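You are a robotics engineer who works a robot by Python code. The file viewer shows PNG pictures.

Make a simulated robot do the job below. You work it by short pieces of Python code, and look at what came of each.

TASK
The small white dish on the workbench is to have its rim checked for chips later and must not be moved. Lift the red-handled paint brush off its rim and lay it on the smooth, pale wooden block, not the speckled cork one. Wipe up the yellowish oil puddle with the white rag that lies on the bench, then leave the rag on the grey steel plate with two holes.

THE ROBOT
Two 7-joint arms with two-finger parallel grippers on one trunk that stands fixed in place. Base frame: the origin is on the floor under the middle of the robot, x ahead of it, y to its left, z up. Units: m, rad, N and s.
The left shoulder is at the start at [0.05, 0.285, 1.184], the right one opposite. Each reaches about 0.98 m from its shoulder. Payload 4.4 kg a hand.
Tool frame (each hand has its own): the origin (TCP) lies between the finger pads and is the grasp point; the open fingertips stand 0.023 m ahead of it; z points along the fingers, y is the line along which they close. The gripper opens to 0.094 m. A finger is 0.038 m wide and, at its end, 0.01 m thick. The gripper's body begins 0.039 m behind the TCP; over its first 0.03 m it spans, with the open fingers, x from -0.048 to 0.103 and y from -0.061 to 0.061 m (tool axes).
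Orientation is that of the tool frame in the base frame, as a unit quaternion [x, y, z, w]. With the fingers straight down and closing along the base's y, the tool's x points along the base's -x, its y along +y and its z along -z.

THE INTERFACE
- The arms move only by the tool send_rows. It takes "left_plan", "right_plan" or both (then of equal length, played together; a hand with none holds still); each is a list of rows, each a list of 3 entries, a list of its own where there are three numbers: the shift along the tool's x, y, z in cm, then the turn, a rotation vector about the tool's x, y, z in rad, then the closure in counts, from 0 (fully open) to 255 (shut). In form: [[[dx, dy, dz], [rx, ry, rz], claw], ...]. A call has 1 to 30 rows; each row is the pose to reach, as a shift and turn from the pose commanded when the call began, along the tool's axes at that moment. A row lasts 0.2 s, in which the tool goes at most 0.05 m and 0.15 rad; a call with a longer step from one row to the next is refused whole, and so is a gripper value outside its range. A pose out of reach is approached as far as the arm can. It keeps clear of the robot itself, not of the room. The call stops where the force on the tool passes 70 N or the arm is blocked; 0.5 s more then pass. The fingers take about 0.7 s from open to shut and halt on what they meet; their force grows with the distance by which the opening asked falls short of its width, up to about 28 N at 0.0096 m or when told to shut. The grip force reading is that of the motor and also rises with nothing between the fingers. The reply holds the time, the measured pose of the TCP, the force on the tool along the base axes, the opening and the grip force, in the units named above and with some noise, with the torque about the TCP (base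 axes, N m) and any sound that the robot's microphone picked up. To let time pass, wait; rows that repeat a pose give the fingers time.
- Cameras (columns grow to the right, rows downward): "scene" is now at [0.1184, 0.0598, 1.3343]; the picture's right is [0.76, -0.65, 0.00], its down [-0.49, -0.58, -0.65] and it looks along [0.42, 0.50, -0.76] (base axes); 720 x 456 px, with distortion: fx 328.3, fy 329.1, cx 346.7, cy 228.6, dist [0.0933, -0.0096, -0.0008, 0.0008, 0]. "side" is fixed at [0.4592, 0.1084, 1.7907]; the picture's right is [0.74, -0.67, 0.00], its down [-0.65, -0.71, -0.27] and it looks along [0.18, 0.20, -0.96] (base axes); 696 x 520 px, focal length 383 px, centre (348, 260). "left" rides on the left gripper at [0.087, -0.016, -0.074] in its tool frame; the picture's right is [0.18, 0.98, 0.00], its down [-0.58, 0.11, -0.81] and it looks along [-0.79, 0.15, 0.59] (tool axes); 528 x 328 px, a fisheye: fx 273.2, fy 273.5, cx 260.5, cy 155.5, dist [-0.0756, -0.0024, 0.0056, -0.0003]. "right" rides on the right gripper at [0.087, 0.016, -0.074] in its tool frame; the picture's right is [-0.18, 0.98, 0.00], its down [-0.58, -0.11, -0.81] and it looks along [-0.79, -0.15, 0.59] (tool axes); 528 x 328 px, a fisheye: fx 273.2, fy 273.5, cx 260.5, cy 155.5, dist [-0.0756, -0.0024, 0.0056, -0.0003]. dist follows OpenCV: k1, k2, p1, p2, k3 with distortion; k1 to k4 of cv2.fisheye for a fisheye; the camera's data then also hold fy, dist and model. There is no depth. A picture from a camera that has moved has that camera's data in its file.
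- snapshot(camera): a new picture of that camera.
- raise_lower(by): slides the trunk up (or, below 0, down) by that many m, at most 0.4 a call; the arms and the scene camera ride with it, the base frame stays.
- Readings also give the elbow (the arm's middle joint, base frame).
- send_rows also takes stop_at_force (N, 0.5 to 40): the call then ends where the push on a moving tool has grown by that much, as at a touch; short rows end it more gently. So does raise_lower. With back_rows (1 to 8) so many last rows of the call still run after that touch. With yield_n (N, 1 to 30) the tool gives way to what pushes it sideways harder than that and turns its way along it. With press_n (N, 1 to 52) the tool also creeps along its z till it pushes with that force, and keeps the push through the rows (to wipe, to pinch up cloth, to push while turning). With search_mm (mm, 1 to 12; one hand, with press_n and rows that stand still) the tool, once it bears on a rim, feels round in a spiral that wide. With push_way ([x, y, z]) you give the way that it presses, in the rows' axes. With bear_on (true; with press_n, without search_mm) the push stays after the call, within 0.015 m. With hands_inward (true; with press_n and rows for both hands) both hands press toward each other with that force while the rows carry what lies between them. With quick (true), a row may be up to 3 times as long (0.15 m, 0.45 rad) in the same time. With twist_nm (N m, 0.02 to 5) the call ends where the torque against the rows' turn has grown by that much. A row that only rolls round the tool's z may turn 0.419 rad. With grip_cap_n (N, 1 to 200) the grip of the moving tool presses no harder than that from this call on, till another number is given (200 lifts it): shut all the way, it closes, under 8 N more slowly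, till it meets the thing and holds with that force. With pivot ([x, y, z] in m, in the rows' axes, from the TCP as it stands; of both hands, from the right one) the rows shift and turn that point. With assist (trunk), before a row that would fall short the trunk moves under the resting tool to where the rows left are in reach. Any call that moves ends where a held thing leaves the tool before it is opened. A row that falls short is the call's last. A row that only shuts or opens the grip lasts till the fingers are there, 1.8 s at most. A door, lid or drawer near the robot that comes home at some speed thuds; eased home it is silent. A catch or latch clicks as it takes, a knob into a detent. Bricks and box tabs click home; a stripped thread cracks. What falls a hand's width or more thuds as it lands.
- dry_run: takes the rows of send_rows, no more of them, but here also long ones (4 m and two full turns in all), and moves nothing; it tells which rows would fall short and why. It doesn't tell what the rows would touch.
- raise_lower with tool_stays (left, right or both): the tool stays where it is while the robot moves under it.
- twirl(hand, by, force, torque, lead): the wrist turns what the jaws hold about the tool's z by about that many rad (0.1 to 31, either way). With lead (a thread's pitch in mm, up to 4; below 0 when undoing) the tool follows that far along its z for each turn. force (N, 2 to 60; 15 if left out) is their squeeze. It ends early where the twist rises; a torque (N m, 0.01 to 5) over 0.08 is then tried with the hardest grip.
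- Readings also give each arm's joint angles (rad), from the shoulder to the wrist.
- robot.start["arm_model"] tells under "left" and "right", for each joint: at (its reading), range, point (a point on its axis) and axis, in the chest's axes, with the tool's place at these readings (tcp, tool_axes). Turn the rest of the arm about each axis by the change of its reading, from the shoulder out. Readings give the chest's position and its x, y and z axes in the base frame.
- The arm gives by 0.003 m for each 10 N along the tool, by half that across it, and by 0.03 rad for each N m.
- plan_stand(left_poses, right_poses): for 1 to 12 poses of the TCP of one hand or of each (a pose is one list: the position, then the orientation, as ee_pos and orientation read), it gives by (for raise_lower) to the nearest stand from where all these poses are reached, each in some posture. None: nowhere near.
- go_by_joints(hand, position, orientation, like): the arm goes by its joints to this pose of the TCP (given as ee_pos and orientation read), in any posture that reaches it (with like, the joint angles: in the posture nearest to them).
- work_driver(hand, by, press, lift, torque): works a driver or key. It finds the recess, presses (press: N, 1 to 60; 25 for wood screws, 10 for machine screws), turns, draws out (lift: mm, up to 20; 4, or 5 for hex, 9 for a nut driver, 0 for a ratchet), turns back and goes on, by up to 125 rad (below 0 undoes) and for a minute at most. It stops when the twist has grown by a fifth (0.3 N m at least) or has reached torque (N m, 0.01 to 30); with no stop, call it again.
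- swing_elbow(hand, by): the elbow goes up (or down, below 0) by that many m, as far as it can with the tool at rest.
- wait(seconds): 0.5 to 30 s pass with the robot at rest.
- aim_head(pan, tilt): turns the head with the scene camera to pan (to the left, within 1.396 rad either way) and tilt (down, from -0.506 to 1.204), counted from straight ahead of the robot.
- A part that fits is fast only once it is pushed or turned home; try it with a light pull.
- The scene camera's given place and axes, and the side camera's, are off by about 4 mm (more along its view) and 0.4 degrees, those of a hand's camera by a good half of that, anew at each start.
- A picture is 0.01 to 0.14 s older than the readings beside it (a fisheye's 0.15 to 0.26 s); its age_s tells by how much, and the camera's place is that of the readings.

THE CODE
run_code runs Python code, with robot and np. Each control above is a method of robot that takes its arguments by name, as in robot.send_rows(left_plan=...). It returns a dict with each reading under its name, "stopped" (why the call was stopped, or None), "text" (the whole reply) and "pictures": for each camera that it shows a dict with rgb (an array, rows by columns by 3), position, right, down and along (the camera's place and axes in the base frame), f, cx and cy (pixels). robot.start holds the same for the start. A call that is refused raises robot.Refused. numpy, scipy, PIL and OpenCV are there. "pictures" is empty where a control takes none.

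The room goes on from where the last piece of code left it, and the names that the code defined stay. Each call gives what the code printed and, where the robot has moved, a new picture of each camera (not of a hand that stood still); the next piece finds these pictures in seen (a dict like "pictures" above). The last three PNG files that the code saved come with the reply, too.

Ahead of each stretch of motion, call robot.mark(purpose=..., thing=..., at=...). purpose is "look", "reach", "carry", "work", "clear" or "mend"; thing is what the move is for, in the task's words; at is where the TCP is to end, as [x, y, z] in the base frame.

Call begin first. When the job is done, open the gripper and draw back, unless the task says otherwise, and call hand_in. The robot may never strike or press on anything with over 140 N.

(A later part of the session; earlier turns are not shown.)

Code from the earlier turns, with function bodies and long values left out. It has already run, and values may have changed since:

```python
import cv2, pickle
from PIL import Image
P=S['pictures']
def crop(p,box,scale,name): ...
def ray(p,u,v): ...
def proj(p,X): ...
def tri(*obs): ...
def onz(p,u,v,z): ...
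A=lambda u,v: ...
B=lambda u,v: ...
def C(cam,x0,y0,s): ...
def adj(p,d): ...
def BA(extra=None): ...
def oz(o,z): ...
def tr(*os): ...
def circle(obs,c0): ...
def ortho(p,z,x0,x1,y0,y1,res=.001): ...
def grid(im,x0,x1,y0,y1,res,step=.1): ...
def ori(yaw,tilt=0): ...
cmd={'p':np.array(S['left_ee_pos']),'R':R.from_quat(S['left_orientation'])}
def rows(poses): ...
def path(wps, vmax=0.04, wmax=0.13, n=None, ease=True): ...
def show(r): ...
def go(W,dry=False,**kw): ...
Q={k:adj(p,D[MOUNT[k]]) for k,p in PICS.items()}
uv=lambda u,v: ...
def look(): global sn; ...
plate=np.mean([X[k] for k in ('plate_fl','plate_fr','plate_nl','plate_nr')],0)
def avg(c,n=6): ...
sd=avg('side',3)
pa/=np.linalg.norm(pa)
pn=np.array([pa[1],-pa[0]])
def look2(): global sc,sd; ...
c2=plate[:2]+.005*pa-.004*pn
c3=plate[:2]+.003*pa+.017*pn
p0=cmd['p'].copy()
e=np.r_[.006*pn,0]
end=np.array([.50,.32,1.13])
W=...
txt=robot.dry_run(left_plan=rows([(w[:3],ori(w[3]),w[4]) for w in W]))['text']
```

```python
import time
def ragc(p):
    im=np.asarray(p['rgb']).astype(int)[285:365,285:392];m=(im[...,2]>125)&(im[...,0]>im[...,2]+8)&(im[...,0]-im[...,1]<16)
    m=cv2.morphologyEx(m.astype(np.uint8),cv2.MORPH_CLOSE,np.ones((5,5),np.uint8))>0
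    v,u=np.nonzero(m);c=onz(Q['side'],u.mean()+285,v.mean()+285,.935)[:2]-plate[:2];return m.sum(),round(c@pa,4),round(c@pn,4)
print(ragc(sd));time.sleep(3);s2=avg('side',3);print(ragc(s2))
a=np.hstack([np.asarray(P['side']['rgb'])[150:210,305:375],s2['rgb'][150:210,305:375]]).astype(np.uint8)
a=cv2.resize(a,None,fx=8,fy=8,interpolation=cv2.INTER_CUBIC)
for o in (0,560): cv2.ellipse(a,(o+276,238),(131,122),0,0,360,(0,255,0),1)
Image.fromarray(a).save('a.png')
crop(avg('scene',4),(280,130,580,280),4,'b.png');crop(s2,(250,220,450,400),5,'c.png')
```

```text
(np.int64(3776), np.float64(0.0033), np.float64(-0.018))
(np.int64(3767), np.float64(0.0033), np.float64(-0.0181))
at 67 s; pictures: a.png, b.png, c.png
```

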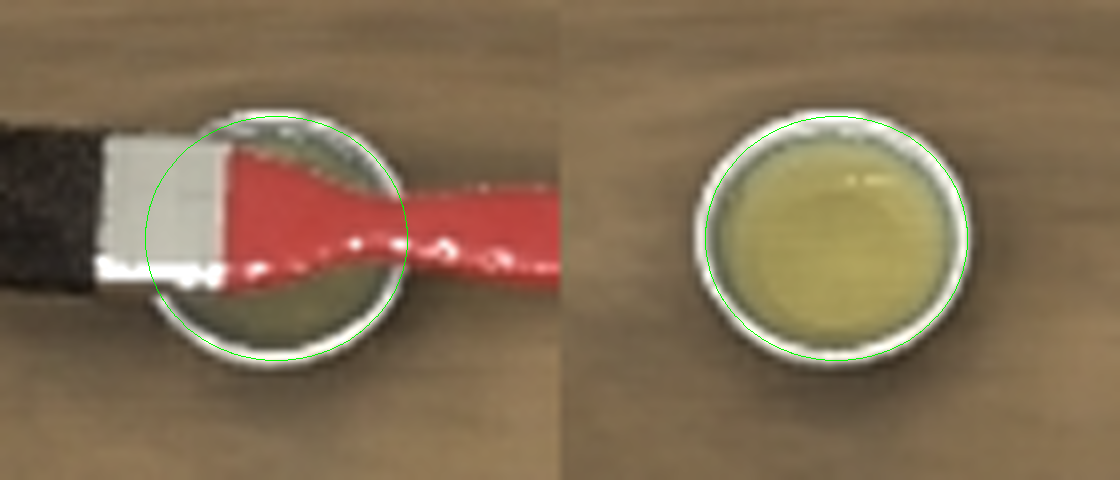

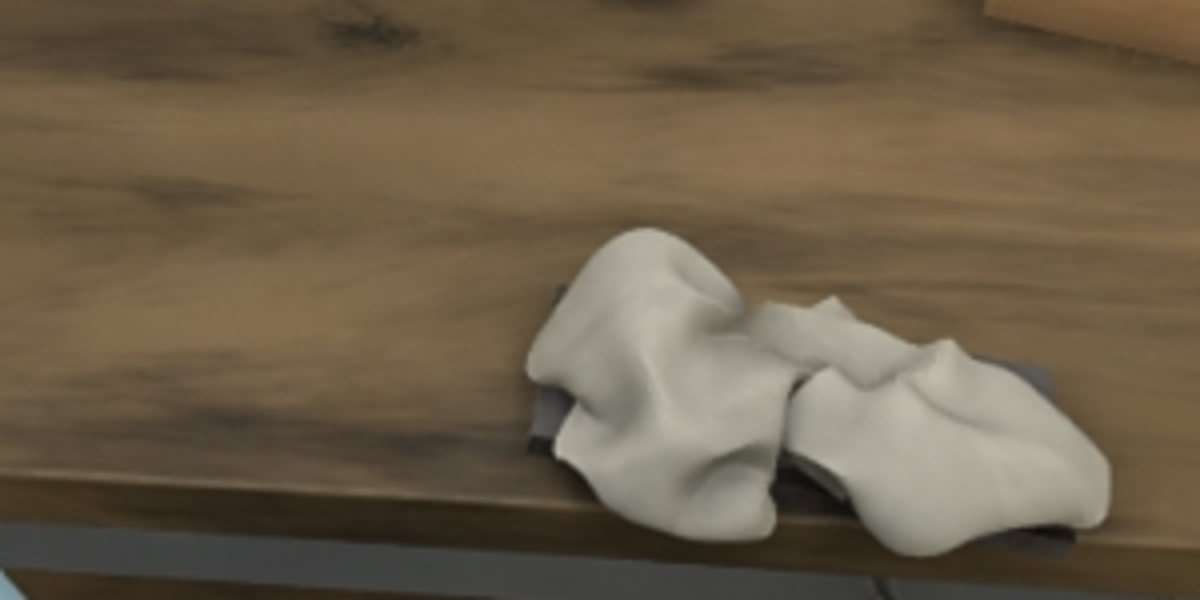

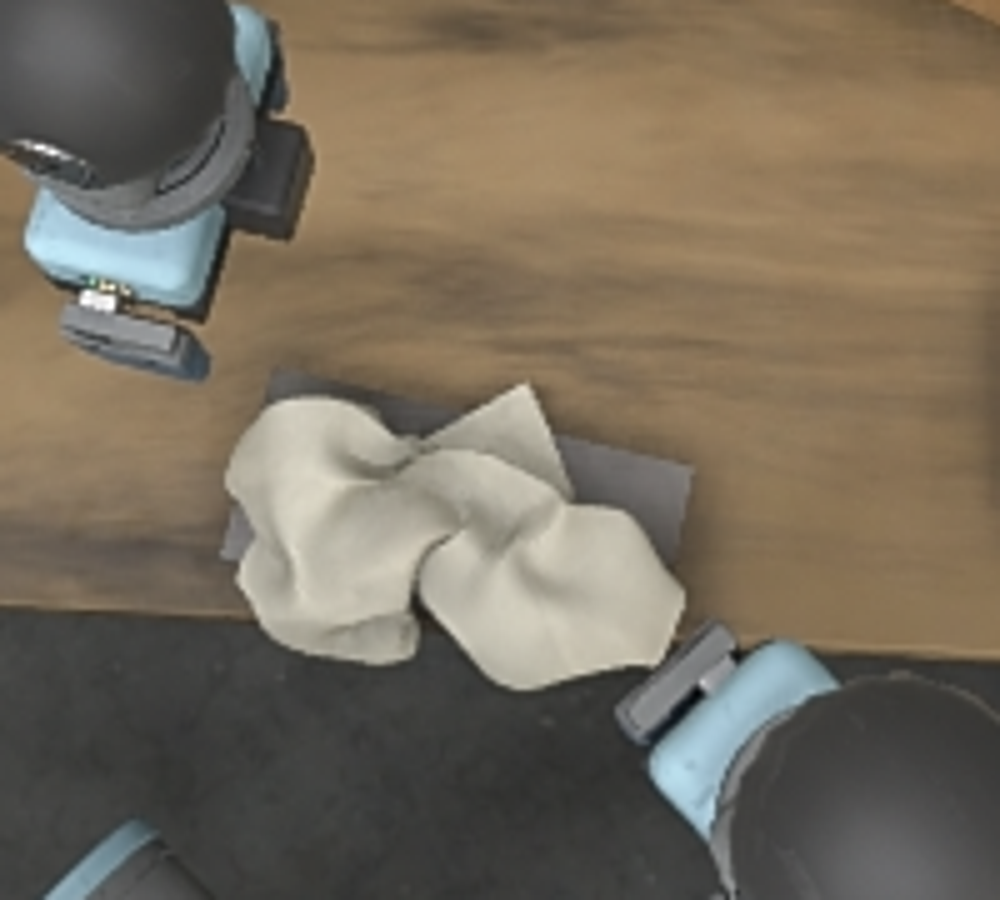

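```python
w=robot.wait(seconds=3);print(w['t'],ragc(avg('side',3)))
```

```text
70.0 (np.int64(3769), np.float64(0.0032), np.float64(-0.0181))
at 70 s; pictures: scene, side
```

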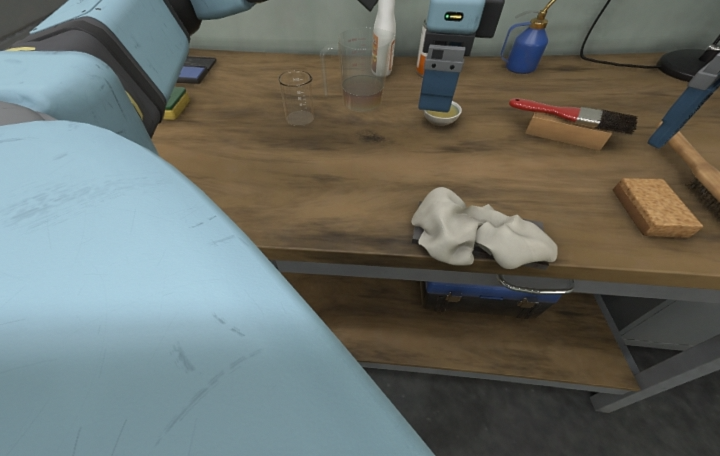

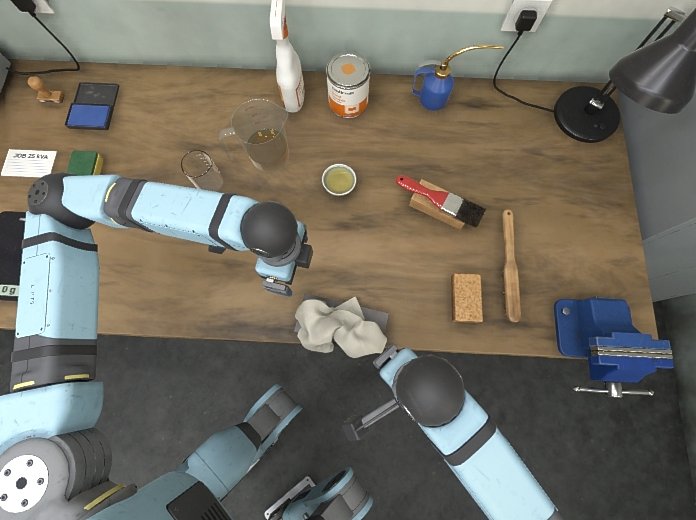

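Request:
hand_in()

```text
Handed in.
```

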